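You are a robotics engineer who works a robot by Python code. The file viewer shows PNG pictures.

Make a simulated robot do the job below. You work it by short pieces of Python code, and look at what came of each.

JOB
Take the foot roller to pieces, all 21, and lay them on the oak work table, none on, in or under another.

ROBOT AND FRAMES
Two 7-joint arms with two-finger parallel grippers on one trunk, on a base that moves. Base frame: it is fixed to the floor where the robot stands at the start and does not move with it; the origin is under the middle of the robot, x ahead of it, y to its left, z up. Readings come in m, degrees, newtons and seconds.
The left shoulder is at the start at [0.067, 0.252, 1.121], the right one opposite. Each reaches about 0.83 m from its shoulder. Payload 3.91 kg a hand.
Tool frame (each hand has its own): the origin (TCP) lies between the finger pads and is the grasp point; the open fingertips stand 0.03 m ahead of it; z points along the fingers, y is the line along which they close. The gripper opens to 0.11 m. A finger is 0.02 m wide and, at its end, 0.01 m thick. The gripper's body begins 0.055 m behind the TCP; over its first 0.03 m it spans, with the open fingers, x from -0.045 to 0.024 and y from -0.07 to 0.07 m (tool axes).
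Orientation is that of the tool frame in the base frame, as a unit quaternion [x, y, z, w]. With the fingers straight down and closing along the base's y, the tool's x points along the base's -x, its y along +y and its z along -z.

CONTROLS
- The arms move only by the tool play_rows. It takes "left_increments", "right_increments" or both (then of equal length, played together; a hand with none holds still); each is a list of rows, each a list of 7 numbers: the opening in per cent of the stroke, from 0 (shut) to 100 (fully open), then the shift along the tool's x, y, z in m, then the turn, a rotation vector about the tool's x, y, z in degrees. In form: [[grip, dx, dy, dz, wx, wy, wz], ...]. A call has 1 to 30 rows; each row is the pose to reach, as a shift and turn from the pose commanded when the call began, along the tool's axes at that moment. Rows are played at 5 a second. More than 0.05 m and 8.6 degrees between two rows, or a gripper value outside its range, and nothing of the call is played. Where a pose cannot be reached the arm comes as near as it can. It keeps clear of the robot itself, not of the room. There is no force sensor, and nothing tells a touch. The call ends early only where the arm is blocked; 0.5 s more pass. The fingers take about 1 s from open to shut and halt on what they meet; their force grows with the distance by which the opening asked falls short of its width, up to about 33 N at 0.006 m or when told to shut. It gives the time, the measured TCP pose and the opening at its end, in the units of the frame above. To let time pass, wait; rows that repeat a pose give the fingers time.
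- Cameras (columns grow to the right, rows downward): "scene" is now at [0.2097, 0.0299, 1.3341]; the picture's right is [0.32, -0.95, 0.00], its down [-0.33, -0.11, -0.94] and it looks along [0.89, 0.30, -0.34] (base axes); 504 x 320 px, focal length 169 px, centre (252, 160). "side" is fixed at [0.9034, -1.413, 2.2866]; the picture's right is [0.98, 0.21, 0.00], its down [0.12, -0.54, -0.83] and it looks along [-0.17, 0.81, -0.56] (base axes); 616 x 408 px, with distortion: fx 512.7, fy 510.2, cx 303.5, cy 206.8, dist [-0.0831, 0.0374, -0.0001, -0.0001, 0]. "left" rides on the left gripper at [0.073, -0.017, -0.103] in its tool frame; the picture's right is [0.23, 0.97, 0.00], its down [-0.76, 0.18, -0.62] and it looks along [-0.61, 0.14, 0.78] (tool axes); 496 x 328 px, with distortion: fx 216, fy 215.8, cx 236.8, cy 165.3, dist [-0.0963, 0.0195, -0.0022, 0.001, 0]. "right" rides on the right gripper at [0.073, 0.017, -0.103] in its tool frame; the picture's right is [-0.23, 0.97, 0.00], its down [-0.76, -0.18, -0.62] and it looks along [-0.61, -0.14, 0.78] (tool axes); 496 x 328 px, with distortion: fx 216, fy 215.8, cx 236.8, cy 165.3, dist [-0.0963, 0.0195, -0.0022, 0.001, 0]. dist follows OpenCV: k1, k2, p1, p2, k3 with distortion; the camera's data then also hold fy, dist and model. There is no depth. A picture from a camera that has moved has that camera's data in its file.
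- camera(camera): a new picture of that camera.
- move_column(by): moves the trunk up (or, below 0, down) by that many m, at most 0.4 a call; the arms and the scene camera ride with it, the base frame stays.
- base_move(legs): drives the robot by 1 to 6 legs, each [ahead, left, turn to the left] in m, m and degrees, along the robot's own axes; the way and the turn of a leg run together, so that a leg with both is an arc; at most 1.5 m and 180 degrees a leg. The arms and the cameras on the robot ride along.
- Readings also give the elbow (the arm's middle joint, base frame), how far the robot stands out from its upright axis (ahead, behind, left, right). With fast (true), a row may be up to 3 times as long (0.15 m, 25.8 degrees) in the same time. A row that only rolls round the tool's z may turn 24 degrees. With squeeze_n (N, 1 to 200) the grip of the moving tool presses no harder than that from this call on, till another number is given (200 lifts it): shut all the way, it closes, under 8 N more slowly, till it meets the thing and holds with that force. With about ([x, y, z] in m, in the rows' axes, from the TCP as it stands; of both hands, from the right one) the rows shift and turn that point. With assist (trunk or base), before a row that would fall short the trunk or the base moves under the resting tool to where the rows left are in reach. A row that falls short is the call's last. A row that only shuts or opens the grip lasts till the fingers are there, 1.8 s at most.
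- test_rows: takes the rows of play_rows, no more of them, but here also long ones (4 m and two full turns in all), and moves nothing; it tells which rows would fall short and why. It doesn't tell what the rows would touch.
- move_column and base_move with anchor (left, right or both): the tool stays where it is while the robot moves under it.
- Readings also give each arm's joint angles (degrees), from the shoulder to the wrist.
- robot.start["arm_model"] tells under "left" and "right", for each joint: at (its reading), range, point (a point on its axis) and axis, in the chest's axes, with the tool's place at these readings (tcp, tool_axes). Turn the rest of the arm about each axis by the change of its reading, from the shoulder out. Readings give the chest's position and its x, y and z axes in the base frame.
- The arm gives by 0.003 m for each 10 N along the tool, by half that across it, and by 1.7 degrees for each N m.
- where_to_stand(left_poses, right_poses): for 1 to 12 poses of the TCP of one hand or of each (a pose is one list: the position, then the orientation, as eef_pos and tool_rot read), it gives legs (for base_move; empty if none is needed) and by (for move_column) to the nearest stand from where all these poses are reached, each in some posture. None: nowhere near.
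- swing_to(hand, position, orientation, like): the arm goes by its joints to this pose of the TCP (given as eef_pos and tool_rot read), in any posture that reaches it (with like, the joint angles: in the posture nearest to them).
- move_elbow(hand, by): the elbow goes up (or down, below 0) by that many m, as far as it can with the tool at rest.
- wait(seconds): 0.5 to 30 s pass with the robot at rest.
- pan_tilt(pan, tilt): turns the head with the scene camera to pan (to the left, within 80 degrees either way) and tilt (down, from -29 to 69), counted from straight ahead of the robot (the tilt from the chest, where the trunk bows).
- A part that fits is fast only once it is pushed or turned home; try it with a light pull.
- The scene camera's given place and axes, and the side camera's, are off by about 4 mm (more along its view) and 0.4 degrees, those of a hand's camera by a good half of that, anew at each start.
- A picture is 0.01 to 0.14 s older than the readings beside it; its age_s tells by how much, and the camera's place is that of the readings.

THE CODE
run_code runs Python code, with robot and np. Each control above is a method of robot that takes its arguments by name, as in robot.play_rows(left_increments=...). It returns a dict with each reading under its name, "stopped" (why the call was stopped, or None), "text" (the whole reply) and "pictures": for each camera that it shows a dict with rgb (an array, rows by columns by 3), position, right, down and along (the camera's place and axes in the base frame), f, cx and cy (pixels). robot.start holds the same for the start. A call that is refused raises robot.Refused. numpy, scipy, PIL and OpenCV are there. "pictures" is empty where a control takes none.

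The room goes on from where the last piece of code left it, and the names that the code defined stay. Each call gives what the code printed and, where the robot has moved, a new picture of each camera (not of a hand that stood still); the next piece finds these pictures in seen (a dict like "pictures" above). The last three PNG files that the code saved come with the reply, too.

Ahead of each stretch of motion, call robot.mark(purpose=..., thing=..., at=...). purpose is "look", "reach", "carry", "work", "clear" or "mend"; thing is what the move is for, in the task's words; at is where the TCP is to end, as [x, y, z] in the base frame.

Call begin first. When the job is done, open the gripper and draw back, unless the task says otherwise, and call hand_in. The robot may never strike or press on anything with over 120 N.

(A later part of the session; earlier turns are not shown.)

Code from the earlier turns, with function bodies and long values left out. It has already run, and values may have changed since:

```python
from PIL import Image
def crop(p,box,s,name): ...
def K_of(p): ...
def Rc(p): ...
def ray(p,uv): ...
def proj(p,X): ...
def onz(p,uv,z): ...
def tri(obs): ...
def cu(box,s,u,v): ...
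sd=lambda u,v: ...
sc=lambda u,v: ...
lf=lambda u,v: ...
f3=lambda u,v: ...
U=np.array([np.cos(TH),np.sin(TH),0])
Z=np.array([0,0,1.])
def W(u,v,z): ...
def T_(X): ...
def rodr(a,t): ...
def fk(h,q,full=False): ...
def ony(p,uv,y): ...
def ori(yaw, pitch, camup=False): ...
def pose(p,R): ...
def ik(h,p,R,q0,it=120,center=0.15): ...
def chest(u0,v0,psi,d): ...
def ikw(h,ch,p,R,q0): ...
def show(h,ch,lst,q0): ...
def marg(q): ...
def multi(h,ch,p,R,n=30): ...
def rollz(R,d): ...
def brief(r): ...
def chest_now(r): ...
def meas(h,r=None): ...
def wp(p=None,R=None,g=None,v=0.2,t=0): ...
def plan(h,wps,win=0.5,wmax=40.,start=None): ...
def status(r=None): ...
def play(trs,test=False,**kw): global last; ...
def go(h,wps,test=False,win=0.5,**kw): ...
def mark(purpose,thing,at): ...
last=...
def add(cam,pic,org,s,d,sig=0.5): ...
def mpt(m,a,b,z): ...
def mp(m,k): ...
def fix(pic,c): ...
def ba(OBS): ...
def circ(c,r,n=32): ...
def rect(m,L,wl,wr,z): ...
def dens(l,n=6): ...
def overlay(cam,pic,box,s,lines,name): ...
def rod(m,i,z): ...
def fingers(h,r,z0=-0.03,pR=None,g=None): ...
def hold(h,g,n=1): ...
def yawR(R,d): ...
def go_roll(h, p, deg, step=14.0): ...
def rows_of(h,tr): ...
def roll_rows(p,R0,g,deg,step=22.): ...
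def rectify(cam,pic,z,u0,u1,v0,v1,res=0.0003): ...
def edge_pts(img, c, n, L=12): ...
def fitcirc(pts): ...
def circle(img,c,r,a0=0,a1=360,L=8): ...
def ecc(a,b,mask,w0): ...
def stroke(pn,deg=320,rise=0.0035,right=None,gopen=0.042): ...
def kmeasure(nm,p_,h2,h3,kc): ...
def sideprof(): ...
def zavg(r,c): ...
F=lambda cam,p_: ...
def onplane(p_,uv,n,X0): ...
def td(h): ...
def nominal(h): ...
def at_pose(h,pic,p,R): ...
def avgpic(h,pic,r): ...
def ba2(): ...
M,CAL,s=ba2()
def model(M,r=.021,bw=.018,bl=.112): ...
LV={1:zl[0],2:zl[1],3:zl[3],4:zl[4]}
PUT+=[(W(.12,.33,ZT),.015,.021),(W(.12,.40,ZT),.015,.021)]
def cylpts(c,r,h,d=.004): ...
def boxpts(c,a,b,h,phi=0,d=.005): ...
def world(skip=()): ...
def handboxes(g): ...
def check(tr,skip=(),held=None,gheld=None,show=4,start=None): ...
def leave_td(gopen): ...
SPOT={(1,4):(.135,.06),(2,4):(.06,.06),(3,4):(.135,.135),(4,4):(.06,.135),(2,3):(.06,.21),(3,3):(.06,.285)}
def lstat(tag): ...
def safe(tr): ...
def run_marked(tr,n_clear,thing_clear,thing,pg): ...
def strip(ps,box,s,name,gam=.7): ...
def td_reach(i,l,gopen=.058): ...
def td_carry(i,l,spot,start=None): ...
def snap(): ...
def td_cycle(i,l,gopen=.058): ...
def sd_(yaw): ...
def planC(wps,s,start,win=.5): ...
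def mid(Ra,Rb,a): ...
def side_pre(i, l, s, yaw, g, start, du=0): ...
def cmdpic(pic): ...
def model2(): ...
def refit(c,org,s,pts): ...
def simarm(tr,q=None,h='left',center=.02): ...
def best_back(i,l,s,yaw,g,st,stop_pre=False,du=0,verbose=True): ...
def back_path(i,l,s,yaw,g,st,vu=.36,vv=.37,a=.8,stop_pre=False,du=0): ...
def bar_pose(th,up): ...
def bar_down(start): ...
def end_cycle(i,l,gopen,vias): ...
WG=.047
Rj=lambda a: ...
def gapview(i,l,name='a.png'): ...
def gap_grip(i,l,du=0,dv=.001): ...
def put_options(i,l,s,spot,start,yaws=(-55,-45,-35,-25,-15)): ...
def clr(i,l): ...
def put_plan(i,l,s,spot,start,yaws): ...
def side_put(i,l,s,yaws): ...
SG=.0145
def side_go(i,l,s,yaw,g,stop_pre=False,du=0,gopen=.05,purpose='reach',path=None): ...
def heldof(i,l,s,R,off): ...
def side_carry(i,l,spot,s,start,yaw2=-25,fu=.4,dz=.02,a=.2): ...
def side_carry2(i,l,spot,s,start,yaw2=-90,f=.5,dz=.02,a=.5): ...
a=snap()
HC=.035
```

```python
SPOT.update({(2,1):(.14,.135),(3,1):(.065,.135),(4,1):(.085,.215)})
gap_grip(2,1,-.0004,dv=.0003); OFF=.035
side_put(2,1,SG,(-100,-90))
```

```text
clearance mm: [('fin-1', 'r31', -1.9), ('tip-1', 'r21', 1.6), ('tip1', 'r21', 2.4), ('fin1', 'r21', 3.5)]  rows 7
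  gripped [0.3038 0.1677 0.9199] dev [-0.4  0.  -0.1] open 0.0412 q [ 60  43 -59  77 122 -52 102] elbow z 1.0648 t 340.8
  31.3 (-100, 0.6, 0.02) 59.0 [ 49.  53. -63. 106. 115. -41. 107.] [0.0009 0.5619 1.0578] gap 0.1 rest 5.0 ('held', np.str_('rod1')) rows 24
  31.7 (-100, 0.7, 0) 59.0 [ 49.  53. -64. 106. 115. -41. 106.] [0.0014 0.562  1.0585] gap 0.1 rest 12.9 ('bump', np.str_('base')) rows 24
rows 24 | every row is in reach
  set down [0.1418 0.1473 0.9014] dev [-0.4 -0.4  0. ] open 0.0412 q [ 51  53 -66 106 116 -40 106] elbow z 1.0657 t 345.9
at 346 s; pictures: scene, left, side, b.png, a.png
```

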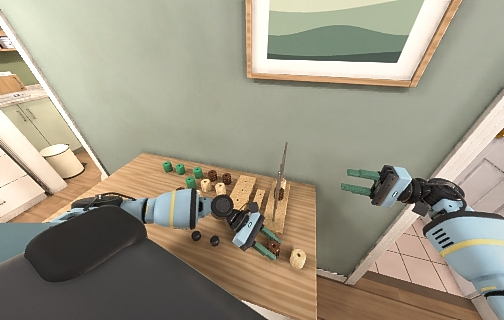

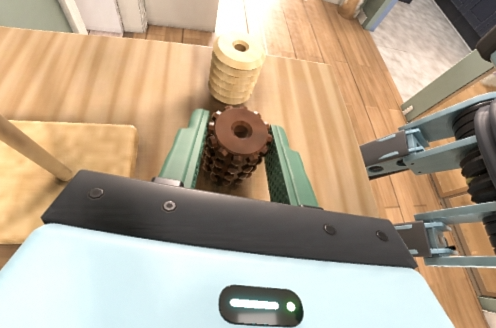

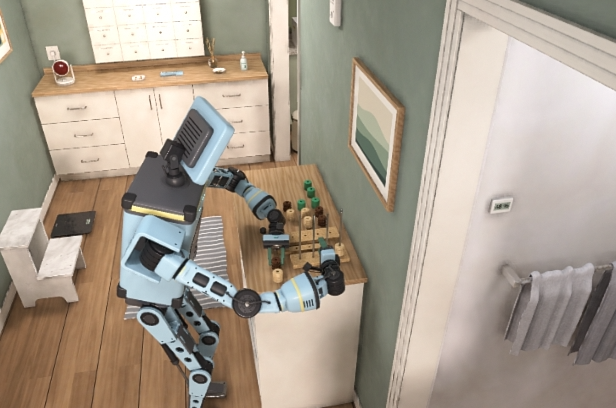

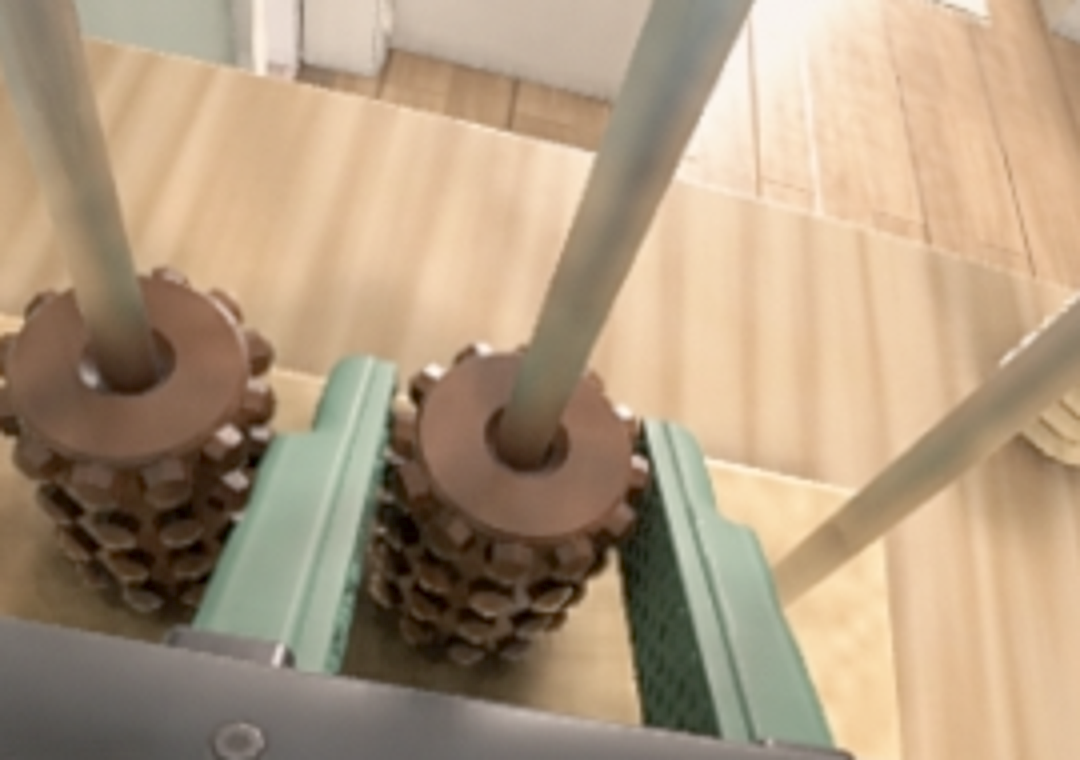

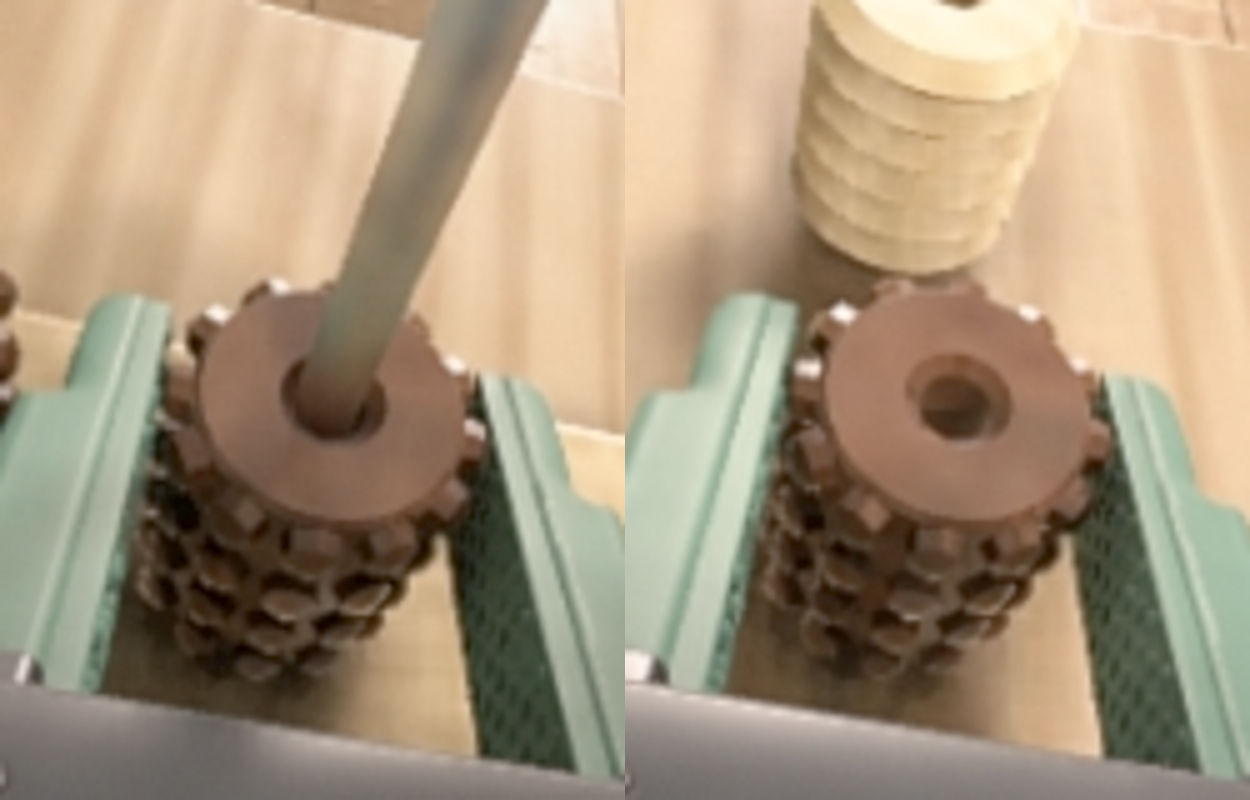

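```python
def near_back(i,l,s,yaw,g,st,stop_pre=False,du=0):
    res=[]
    R=sd_(yaw); C=rod(M,i,LV[l]+HC)+du*U; p0,R0,g0=st; c0=p0+s*R0[:,2]; pre=C-.055*R[:,2]
    for b in(.06,.07,.085):
      for dv in(0,.01,.02):
        out=c0-b*R0[:,2]+.012*Z; t1=T_(out); t2=T_(pre)
        via=W(t1[0]+.45*(t2[0]-t1[0]),max(t1[1],t2[1])+.012+dv,max(t1[2],t2[2])+.012)
        wps=[wp(out,v=.14),wp(via,mid(R0,R,.7),g,v=.2),wp(pre-.018*R[:,2],R,v=.18),wp(pre,v=.1)]
        tr=planC(wps+([] if stop_pre else [wp(C,v=.08)]),s,st); o=simarm(tr); qs=np.array([x[0] for x in o])
        check(tr,start=st,show=0); far=min(v for k,v in CHK.items() if k[1] not in('put%d'%(len(PUT)-1),'r%d%d'%(i,l)))
        cost=len(tr)+max(0,qs[:,1].max()-72)*.8+1e3*max(x[1] for x in o)+max(0,12-min(marg(q) for q in qs))+1e3*max(0,.012-far)
        res.append((cost,(b,dv,round(far,3)),qs[:,1].max().round(),len(tr),qs[-1].round(),o[-1][2],tr,C,R))
    res.sort(key=lambda x:x[0])
    for r_ in res[:3]: print(' ',round(r_[0],1),*r_[1:6])
    return res
HC=.035
side_go(3,1,SG,-90,WG,stop_pre=True,gopen=.053,path=near_back); c=gapview(3,1)
```

```text
12.0 (0.06, 0, np.float64(0.015)) 60.0 12 [ 67.  39. -55.  60. 125. -65.  95.] [0.0754 0.4894 1.0817]
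  12.0 (0.07, 0, np.float64(0.015)) 61.0 12 [ 67.  39. -55.  60. 125. -65.  95.] [0.0754 0.4894 1.0817]
  12.0 (0.06, 0.01, np.float64(0.015)) 61.0 12 [ 67.  39. -55.  60. 125. -65.  95.] [0.0754 0.4894 1.0817]
  clearance mm: [('tip1', 'put14', 5.0), ('tip-1', 'put14', 5.0), ('fin-1', 'put14', 6.1), ('fin1', 'put14', 6.2)]  rows 12
rows 12 | every row is in reach
  pre [0.3618 0.2147 0.9453] dev [-0.  -1.7  0.4] open 0.048 q [ 68  40 -58  60 127 -64  95] elbow z 1.0837 t 349.3
at 349 s; pictures: scene, left, side, a.png, b.png
```

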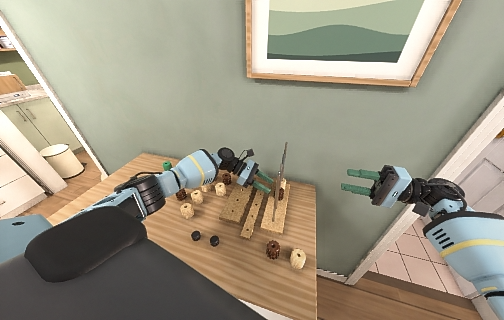

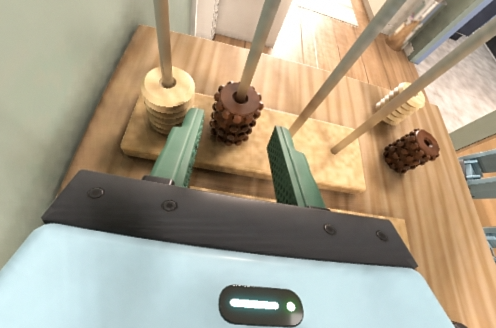

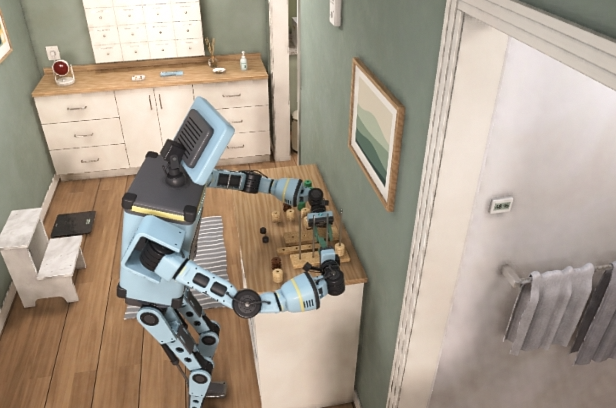

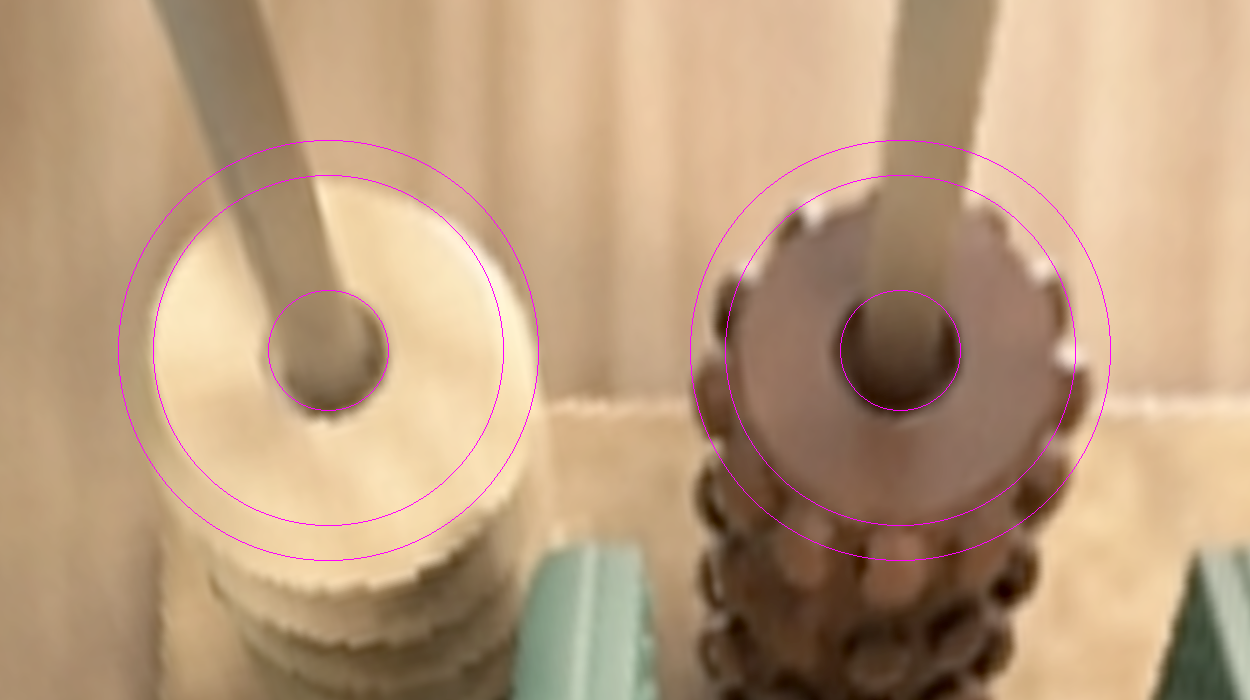

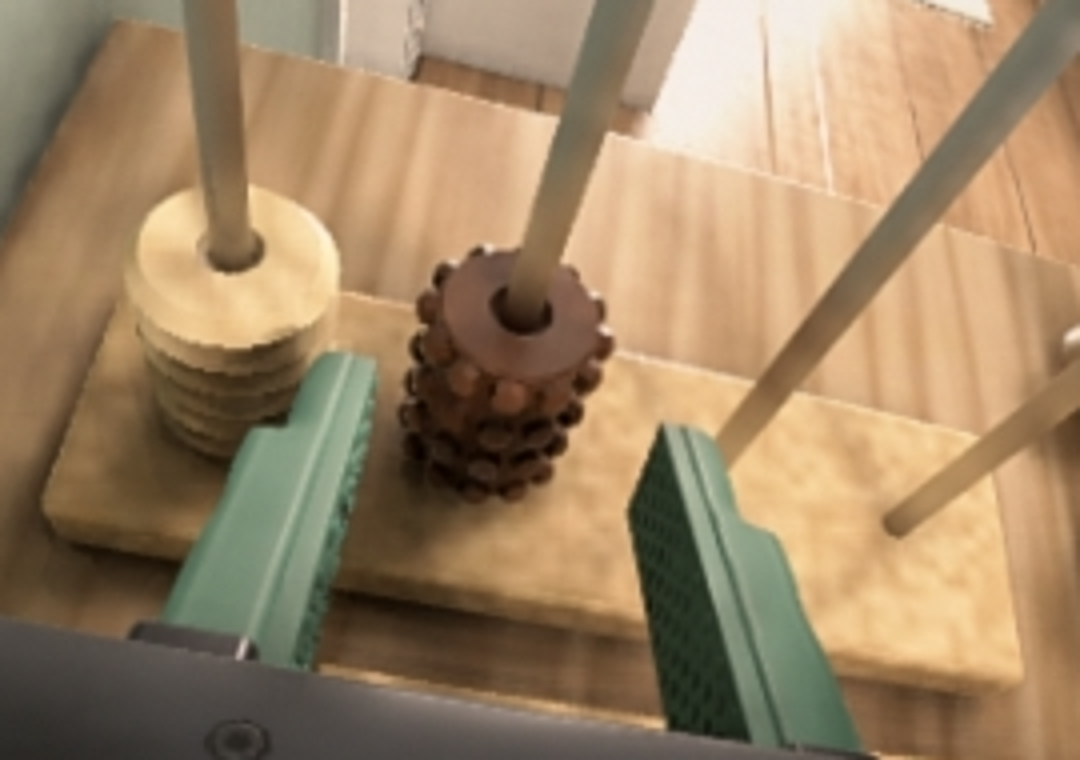

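```python
gap_grip(3,1,-.0002,dv=.0003); OFF=.035
side_put(3,1,SG,(-110,-100))
```

```text
clearance mm: [('fin-1', 'r41', -2.1), ('tip-1', 'r31', 1.8), ('tip1', 'r31', 2.2), ('tip-1', 'r41', 2.3)]  rows 7
  gripped [0.3628 0.1675 0.9202] dev [ 1.2 -0.2  0.2] open 0.0411 q [ 67  34 -59  57 125 -61  94] elbow z 1.0742 t 351.9
  34.8 (-110, 0.6, 0.02) 60.0 [ 47.  55. -66. 114. 113. -44. 104.] [-0.0101  0.573   1.0603] gap 0.1 rest 10.2 ('held', np.str_('rod1')) rows 26
rows 26 | every row is in reach
  set down [0.0694 0.1485 0.9019] dev [-0.1  1.4  0.5] open 0.0409 q [ 52  56 -72 114 117 -41 102] elbow z 1.072 t 357.5
at 358 s; pictures: scene, left, side, b.png, a.png
```

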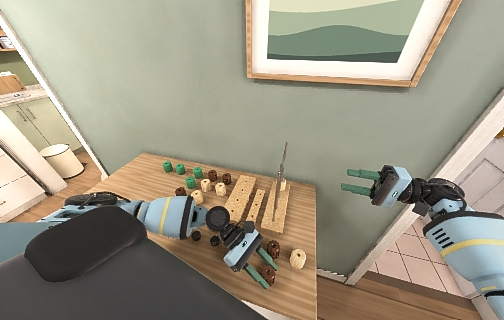

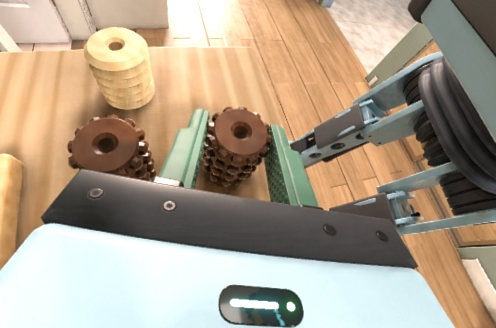

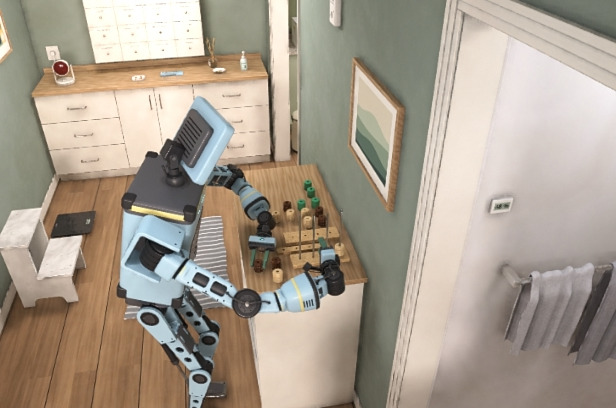

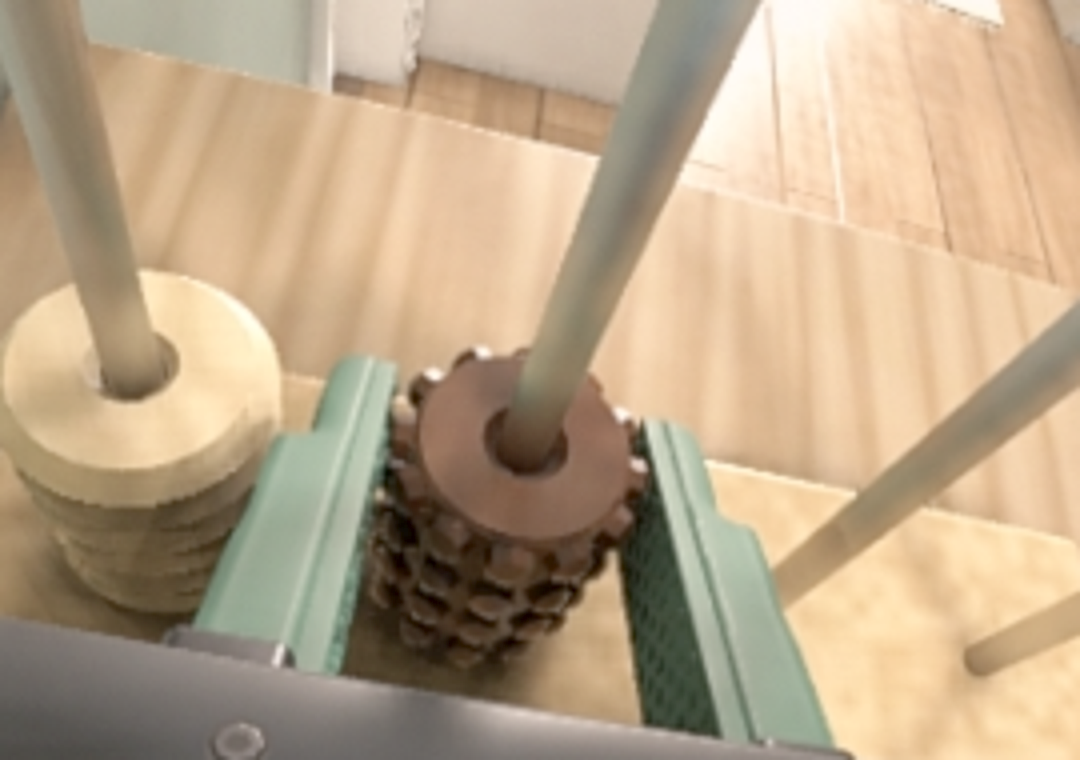

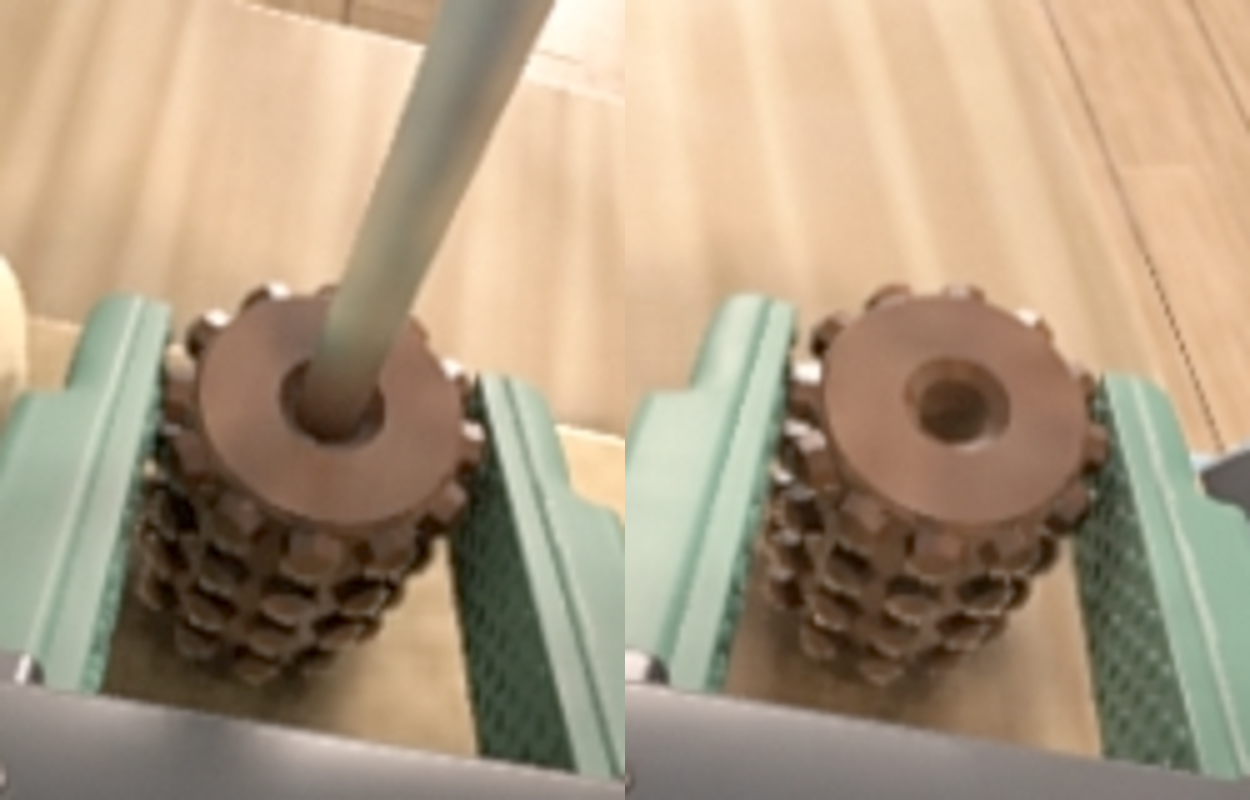

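```python
HC=.033
side_go(4,1,.009,-84,.06,gopen=.052,path=near_back); OFF=.033
a=snap(); strip([a],(110,20,380,210),4,'b.png')
side_put(4,1,.009,(-115,-105,-95))
```

```text
25.0 (0.085, 0, np.float64(0.006)) 66.0 19 [ 73.  22. -55.  33. 122. -64.  89.] [0.1094 0.3926 1.0844]
  25.0 (0.085, 0.01, np.float64(0.006)) 66.0 19 [ 73.  22. -55.  33. 122. -64.  89.] [0.1094 0.3926 1.0844]
  25.0 (0.085, 0.02, np.float64(0.006)) 67.0 19 [ 73.  22. -55.  33. 122. -64.  89.] [0.1095 0.3927 1.0845]
  clearance mm: [('tip1', 'put15', 4.5), ('tip-1', 'put15', 4.5), ('fin-1', 'put15', 5.7), ('fin1', 'put15', 5.7)]  rows 19
rows 19 | every row is in reach
  gripped [0.4173 0.1617 0.9157] dev [-0.8 -0.9  0.2] open 0.041 q [ 74  24 -60  34 128 -62  88] elbow z 1.0878 t 363.5
  38.3 (-115, 0.6, 0.02) 67.0 [ 45.  62. -61. 107. 125. -56.  88.] [-0.0275  0.5994  1.0839] gap 9000.0 rest 10.8 ('bump', np.str_('flat1')) rows 28
rows 28 | every row is in reach
  set down [0.0877 0.2226 0.8953] dev [-0.7  0.3 -1.6] open 0.041 q [ 52  63 -72 108 130 -53  85] elbow z 1.1016 t 369.4
at 369 s; pictures: scene, left, side, b.png, a.png
```

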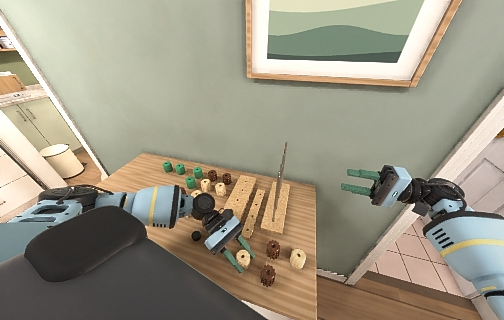

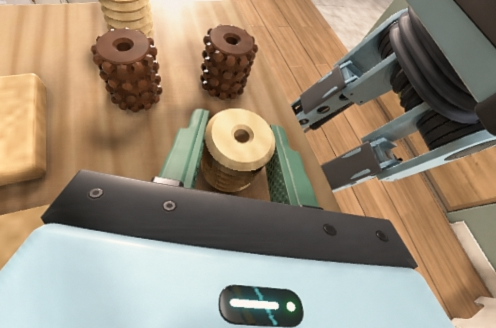

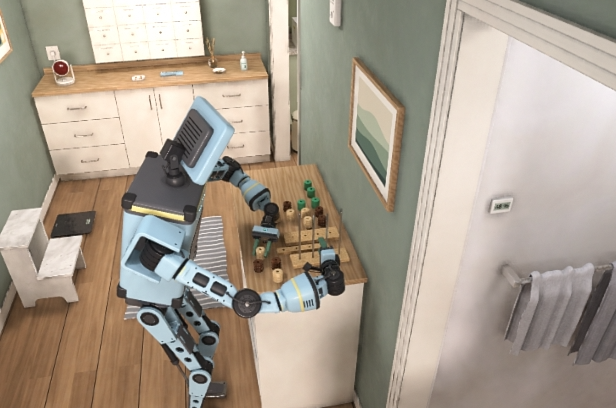

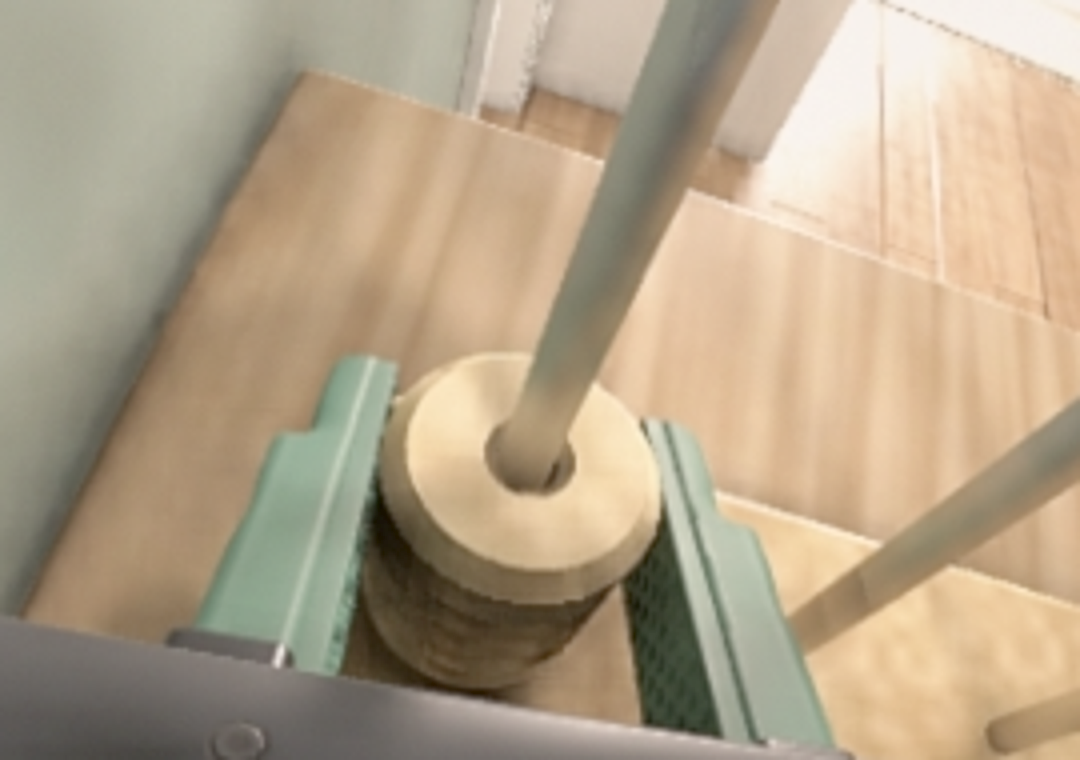

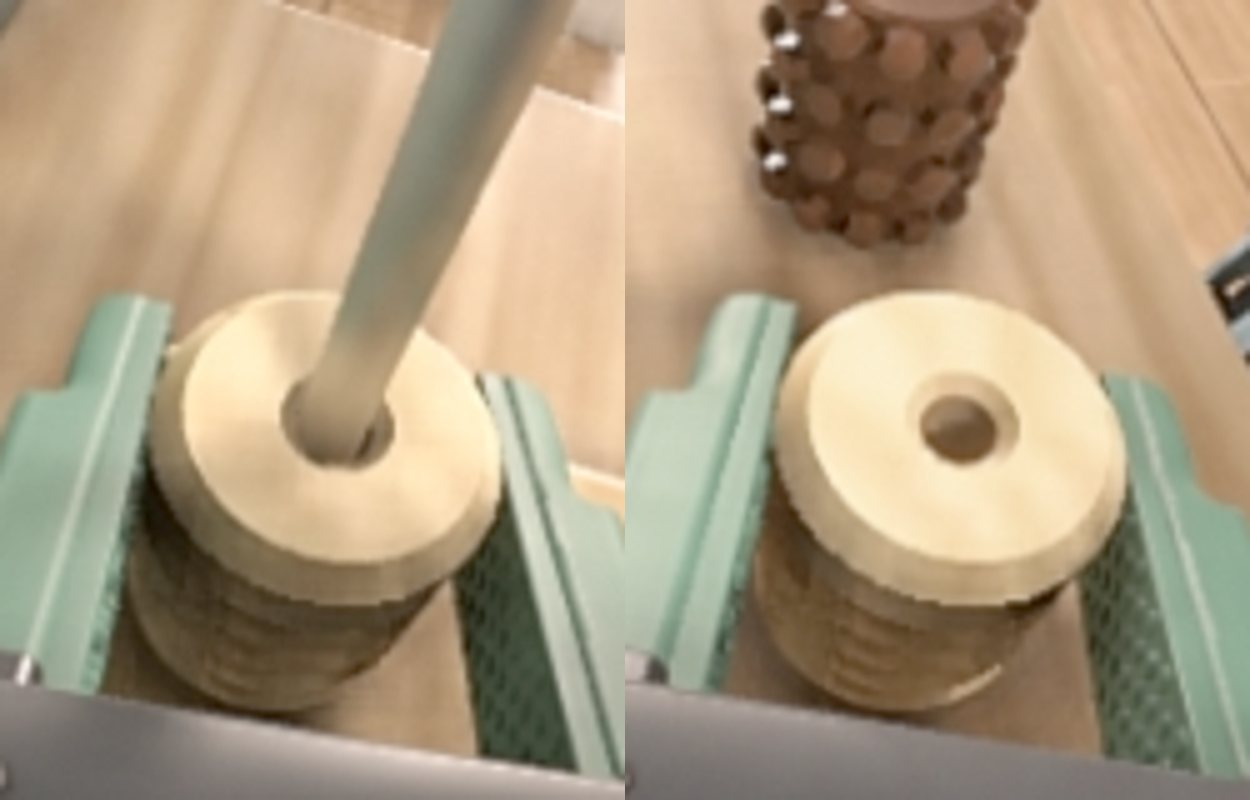

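```python
ps=robot.camera(camera='side')['pictures']['side']
crop(ps,(0,200,310,408),4,'a.png'); crop(ps,(120,300,400,408),5,'b.png')
print(last['text'])
```

```text
clock: 369.4
left_eef_pos: [0.3732, 0.2472, 0.8953]
left_tool_rot: [-0.592, 0.614, -0.362, -0.376]
left_opening: 0.041
left_joint angles: [52.3, 63.2, -71.6, 107.8, 129.9, -52.7, 85.0]
left_elbow: [0.1307, 0.5554, 1.1016]
right_eef_pos: [0.669, 0.0663, 1.0936]
right_tool_rot: [-0.141, 0.694, 0.692, -0.139]
right_opening: 0.0445
right_joint angles: [71.4, 15.2, -39.4, 52.7, -50.7, 82.2, -172.6]
right_elbow: [0.4697, -0.2501, 1.0755]
left joints allow a turn about the tool's z of: [270.0, -110.0]
trunk travel left (down, up): [-0.486, 0.029]
robot x, y, heading: [0.0989, 0.0022, 11.4]
stands out: [0.659, 0.28, 0.61, 0.398]
chest position: [0.1043, 0.0033, 1.2379]
chest axes: [[0.9513, 0.1926, -0.2409], [-0.1984, 0.9801, 0.0], [0.2361, 0.0478, 0.9706]]
head pan, tilt: [28.1, 36.0]
at 369 s; pictures: a.png, b.png
```

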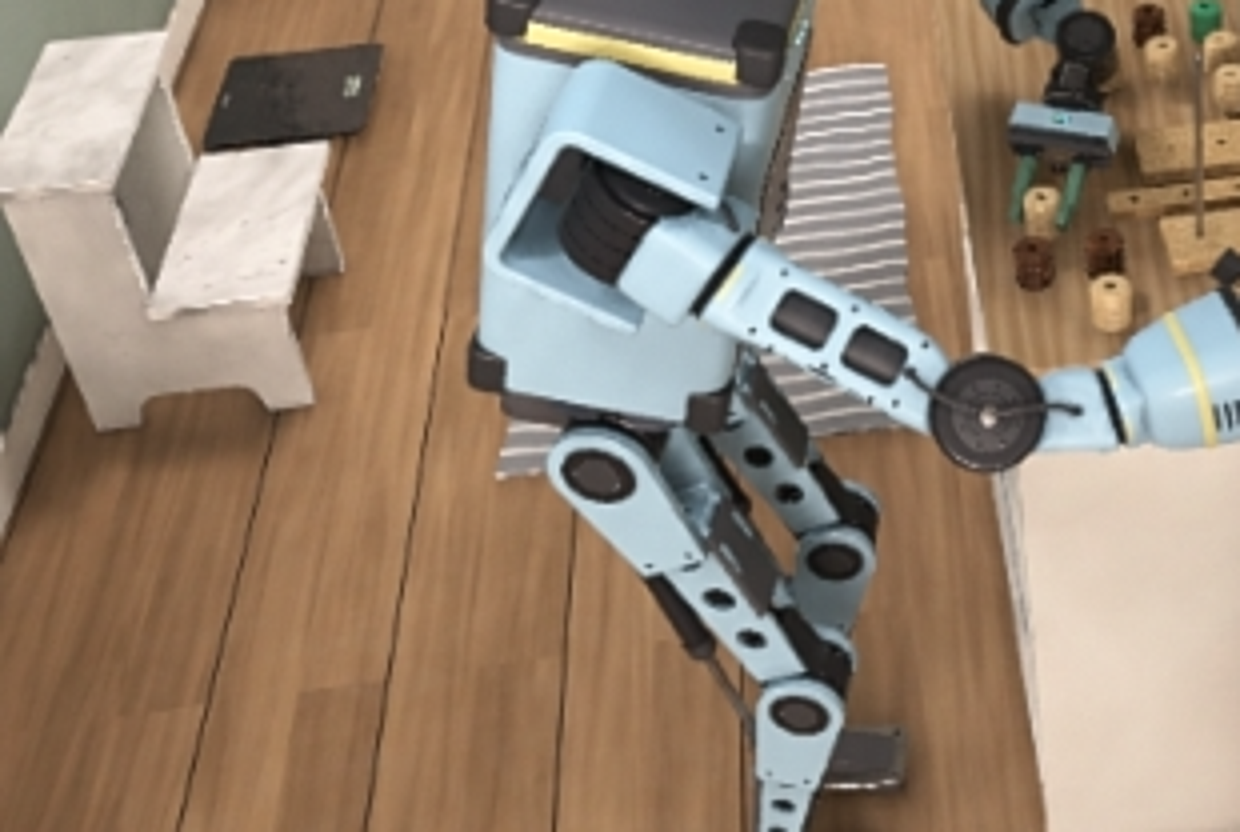

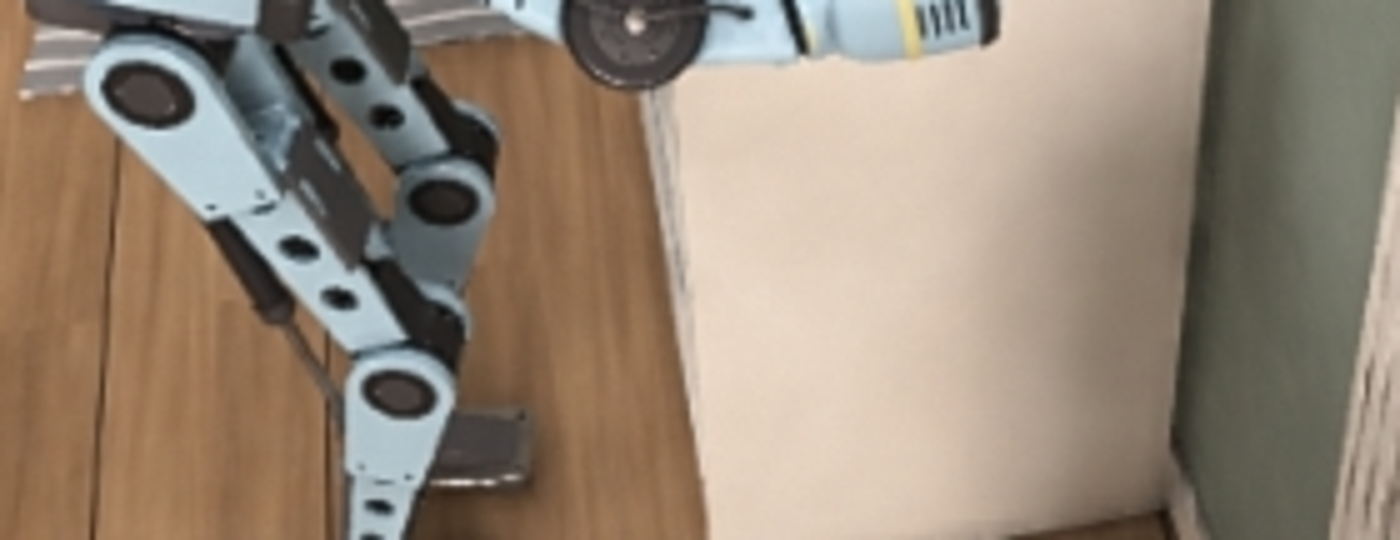

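```python
first,st=leave_td(.058); p0,R0,_=st
tr=plan('left',[wp(p0+.07*Z-.02*R0[:,2],v=.15),wp(W(.10,.26,1.06),sd_(-100),v=.2)],.5,start=st)
print(check(tr,start=st)); o=simarm(tr); print(o[-1]); safe(tr)
mark('clear','ribbed roller of rod 4, level 1',tr[-1][0]); play({'left':first}); play({'left':tr}); lstat('up')
mark('look','the knobbly roller that fell to the floor',tr[-1][0])
r=robot.pan_tilt(pan=-70,tilt=52); last=r
pc=robot.camera(camera='scene')['pictures']['scene']; Image.fromarray(pc['rgb']).resize((1512,960),Image.LANCZOS).save('a.png')
```

```text
clearance mm: [('tip-1', 'put16', 7.5), ('fin-1', 'put16', 7.5), ('tip1', 'put16', 7.5), ('fin1', 'put16', 7.5)]  rows 8
0.007514162199079594
(array([ 60.0353,  84.1758, -61.1875, 127.6749, 138.7539, -46.1126, 103.8903]), np.float64(4.918674127361472e-07), array([-0.0685,  0.657 ,  1.2019]))
rows 8 | every row is in reach
  up [0.1007 0.2601 1.061 ] dev [0.7 0.1 1. ] open 0.058 q [ 62  84 -63 128 138 -46 104] elbow z 1.202 t 372.0
at 374 s; pictures: scene, left, side, a.png
```

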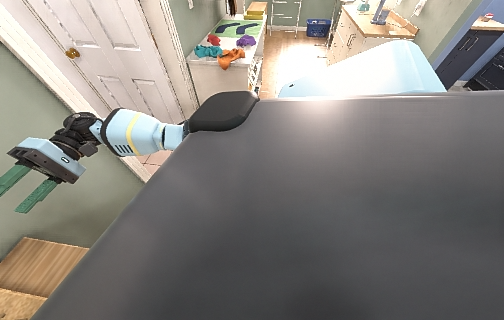

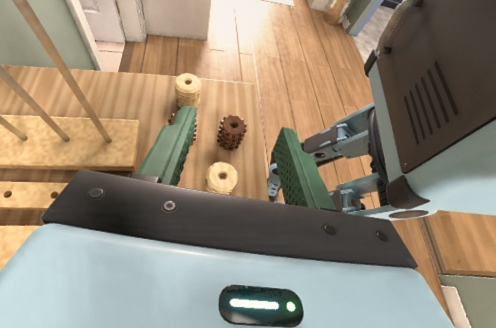

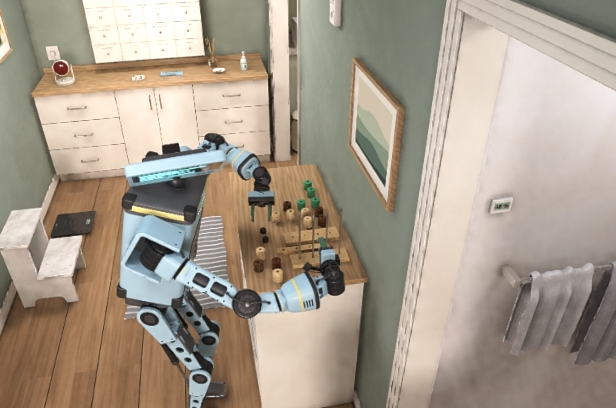

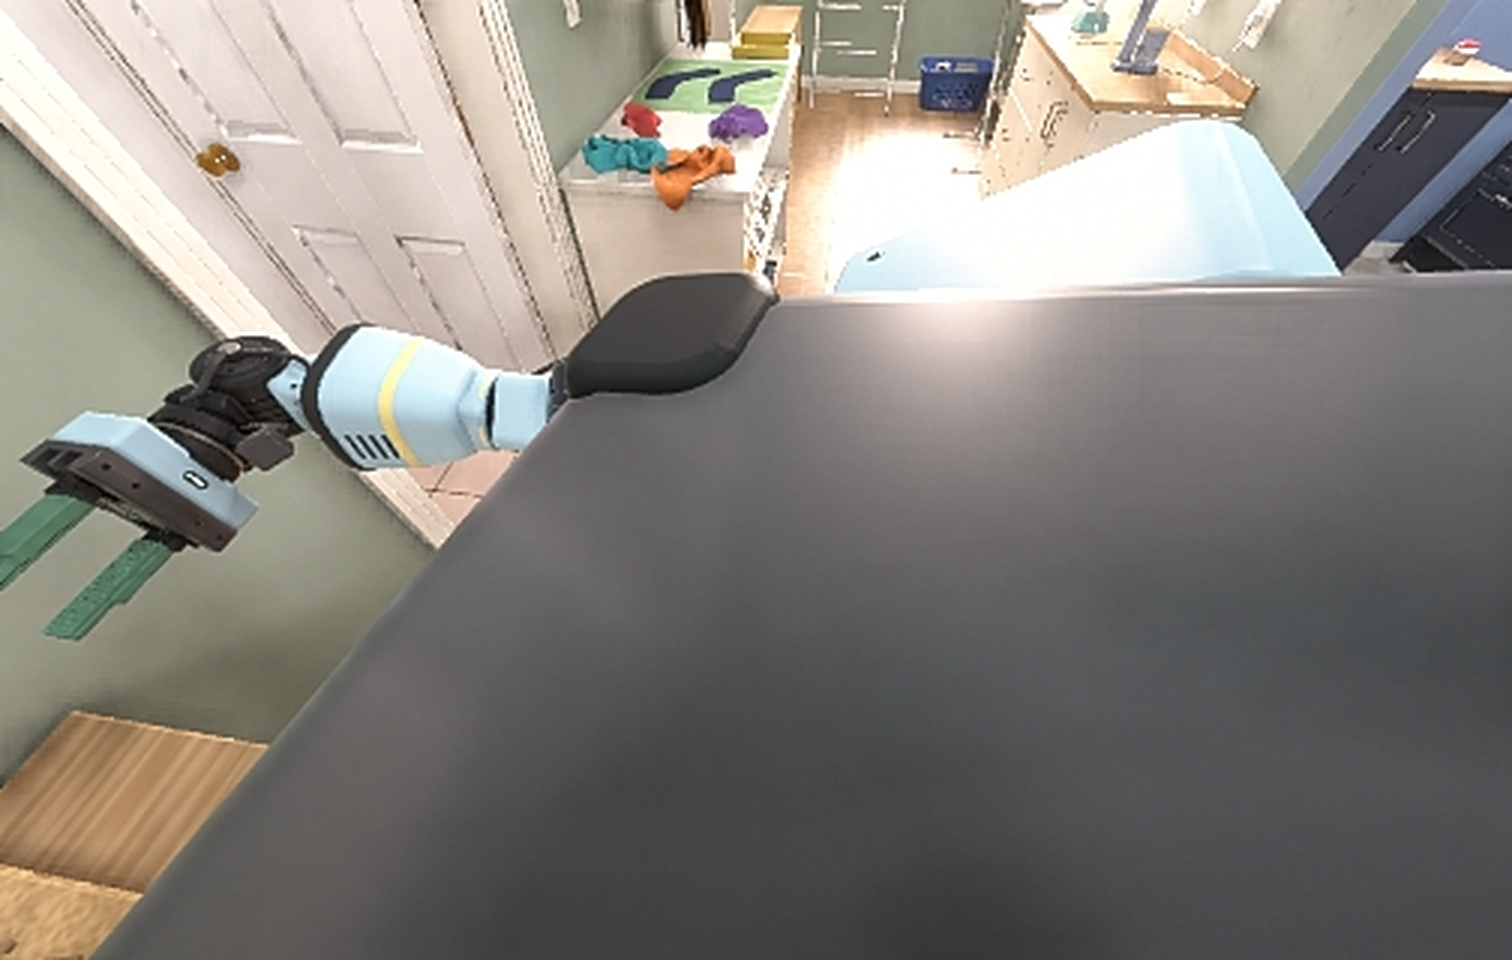

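```python
def stack(cam,n=6):
    ps_=[robot.camera(camera=cam)['pictures'][cam] for _ in range(n)]
    q=dict(ps_[0]); q['rgb']=np.mean([p_['rgb'].astype(float) for p_ in ps_],0).round().astype(np.uint8); return q
pl_=stack('left'); crop(pl_,(130,0,496,328),4,'a.png')
Image.fromarray(rectify('left',pl_,0.02,-1.6,.8,-2.4,.8,.003)).save('b.png')
pc=stack('scene'); crop(pc,(230,0,400,110),8,'c.png')
```

```text
at 374 s; pictures: a.png, b.png, c.png
```

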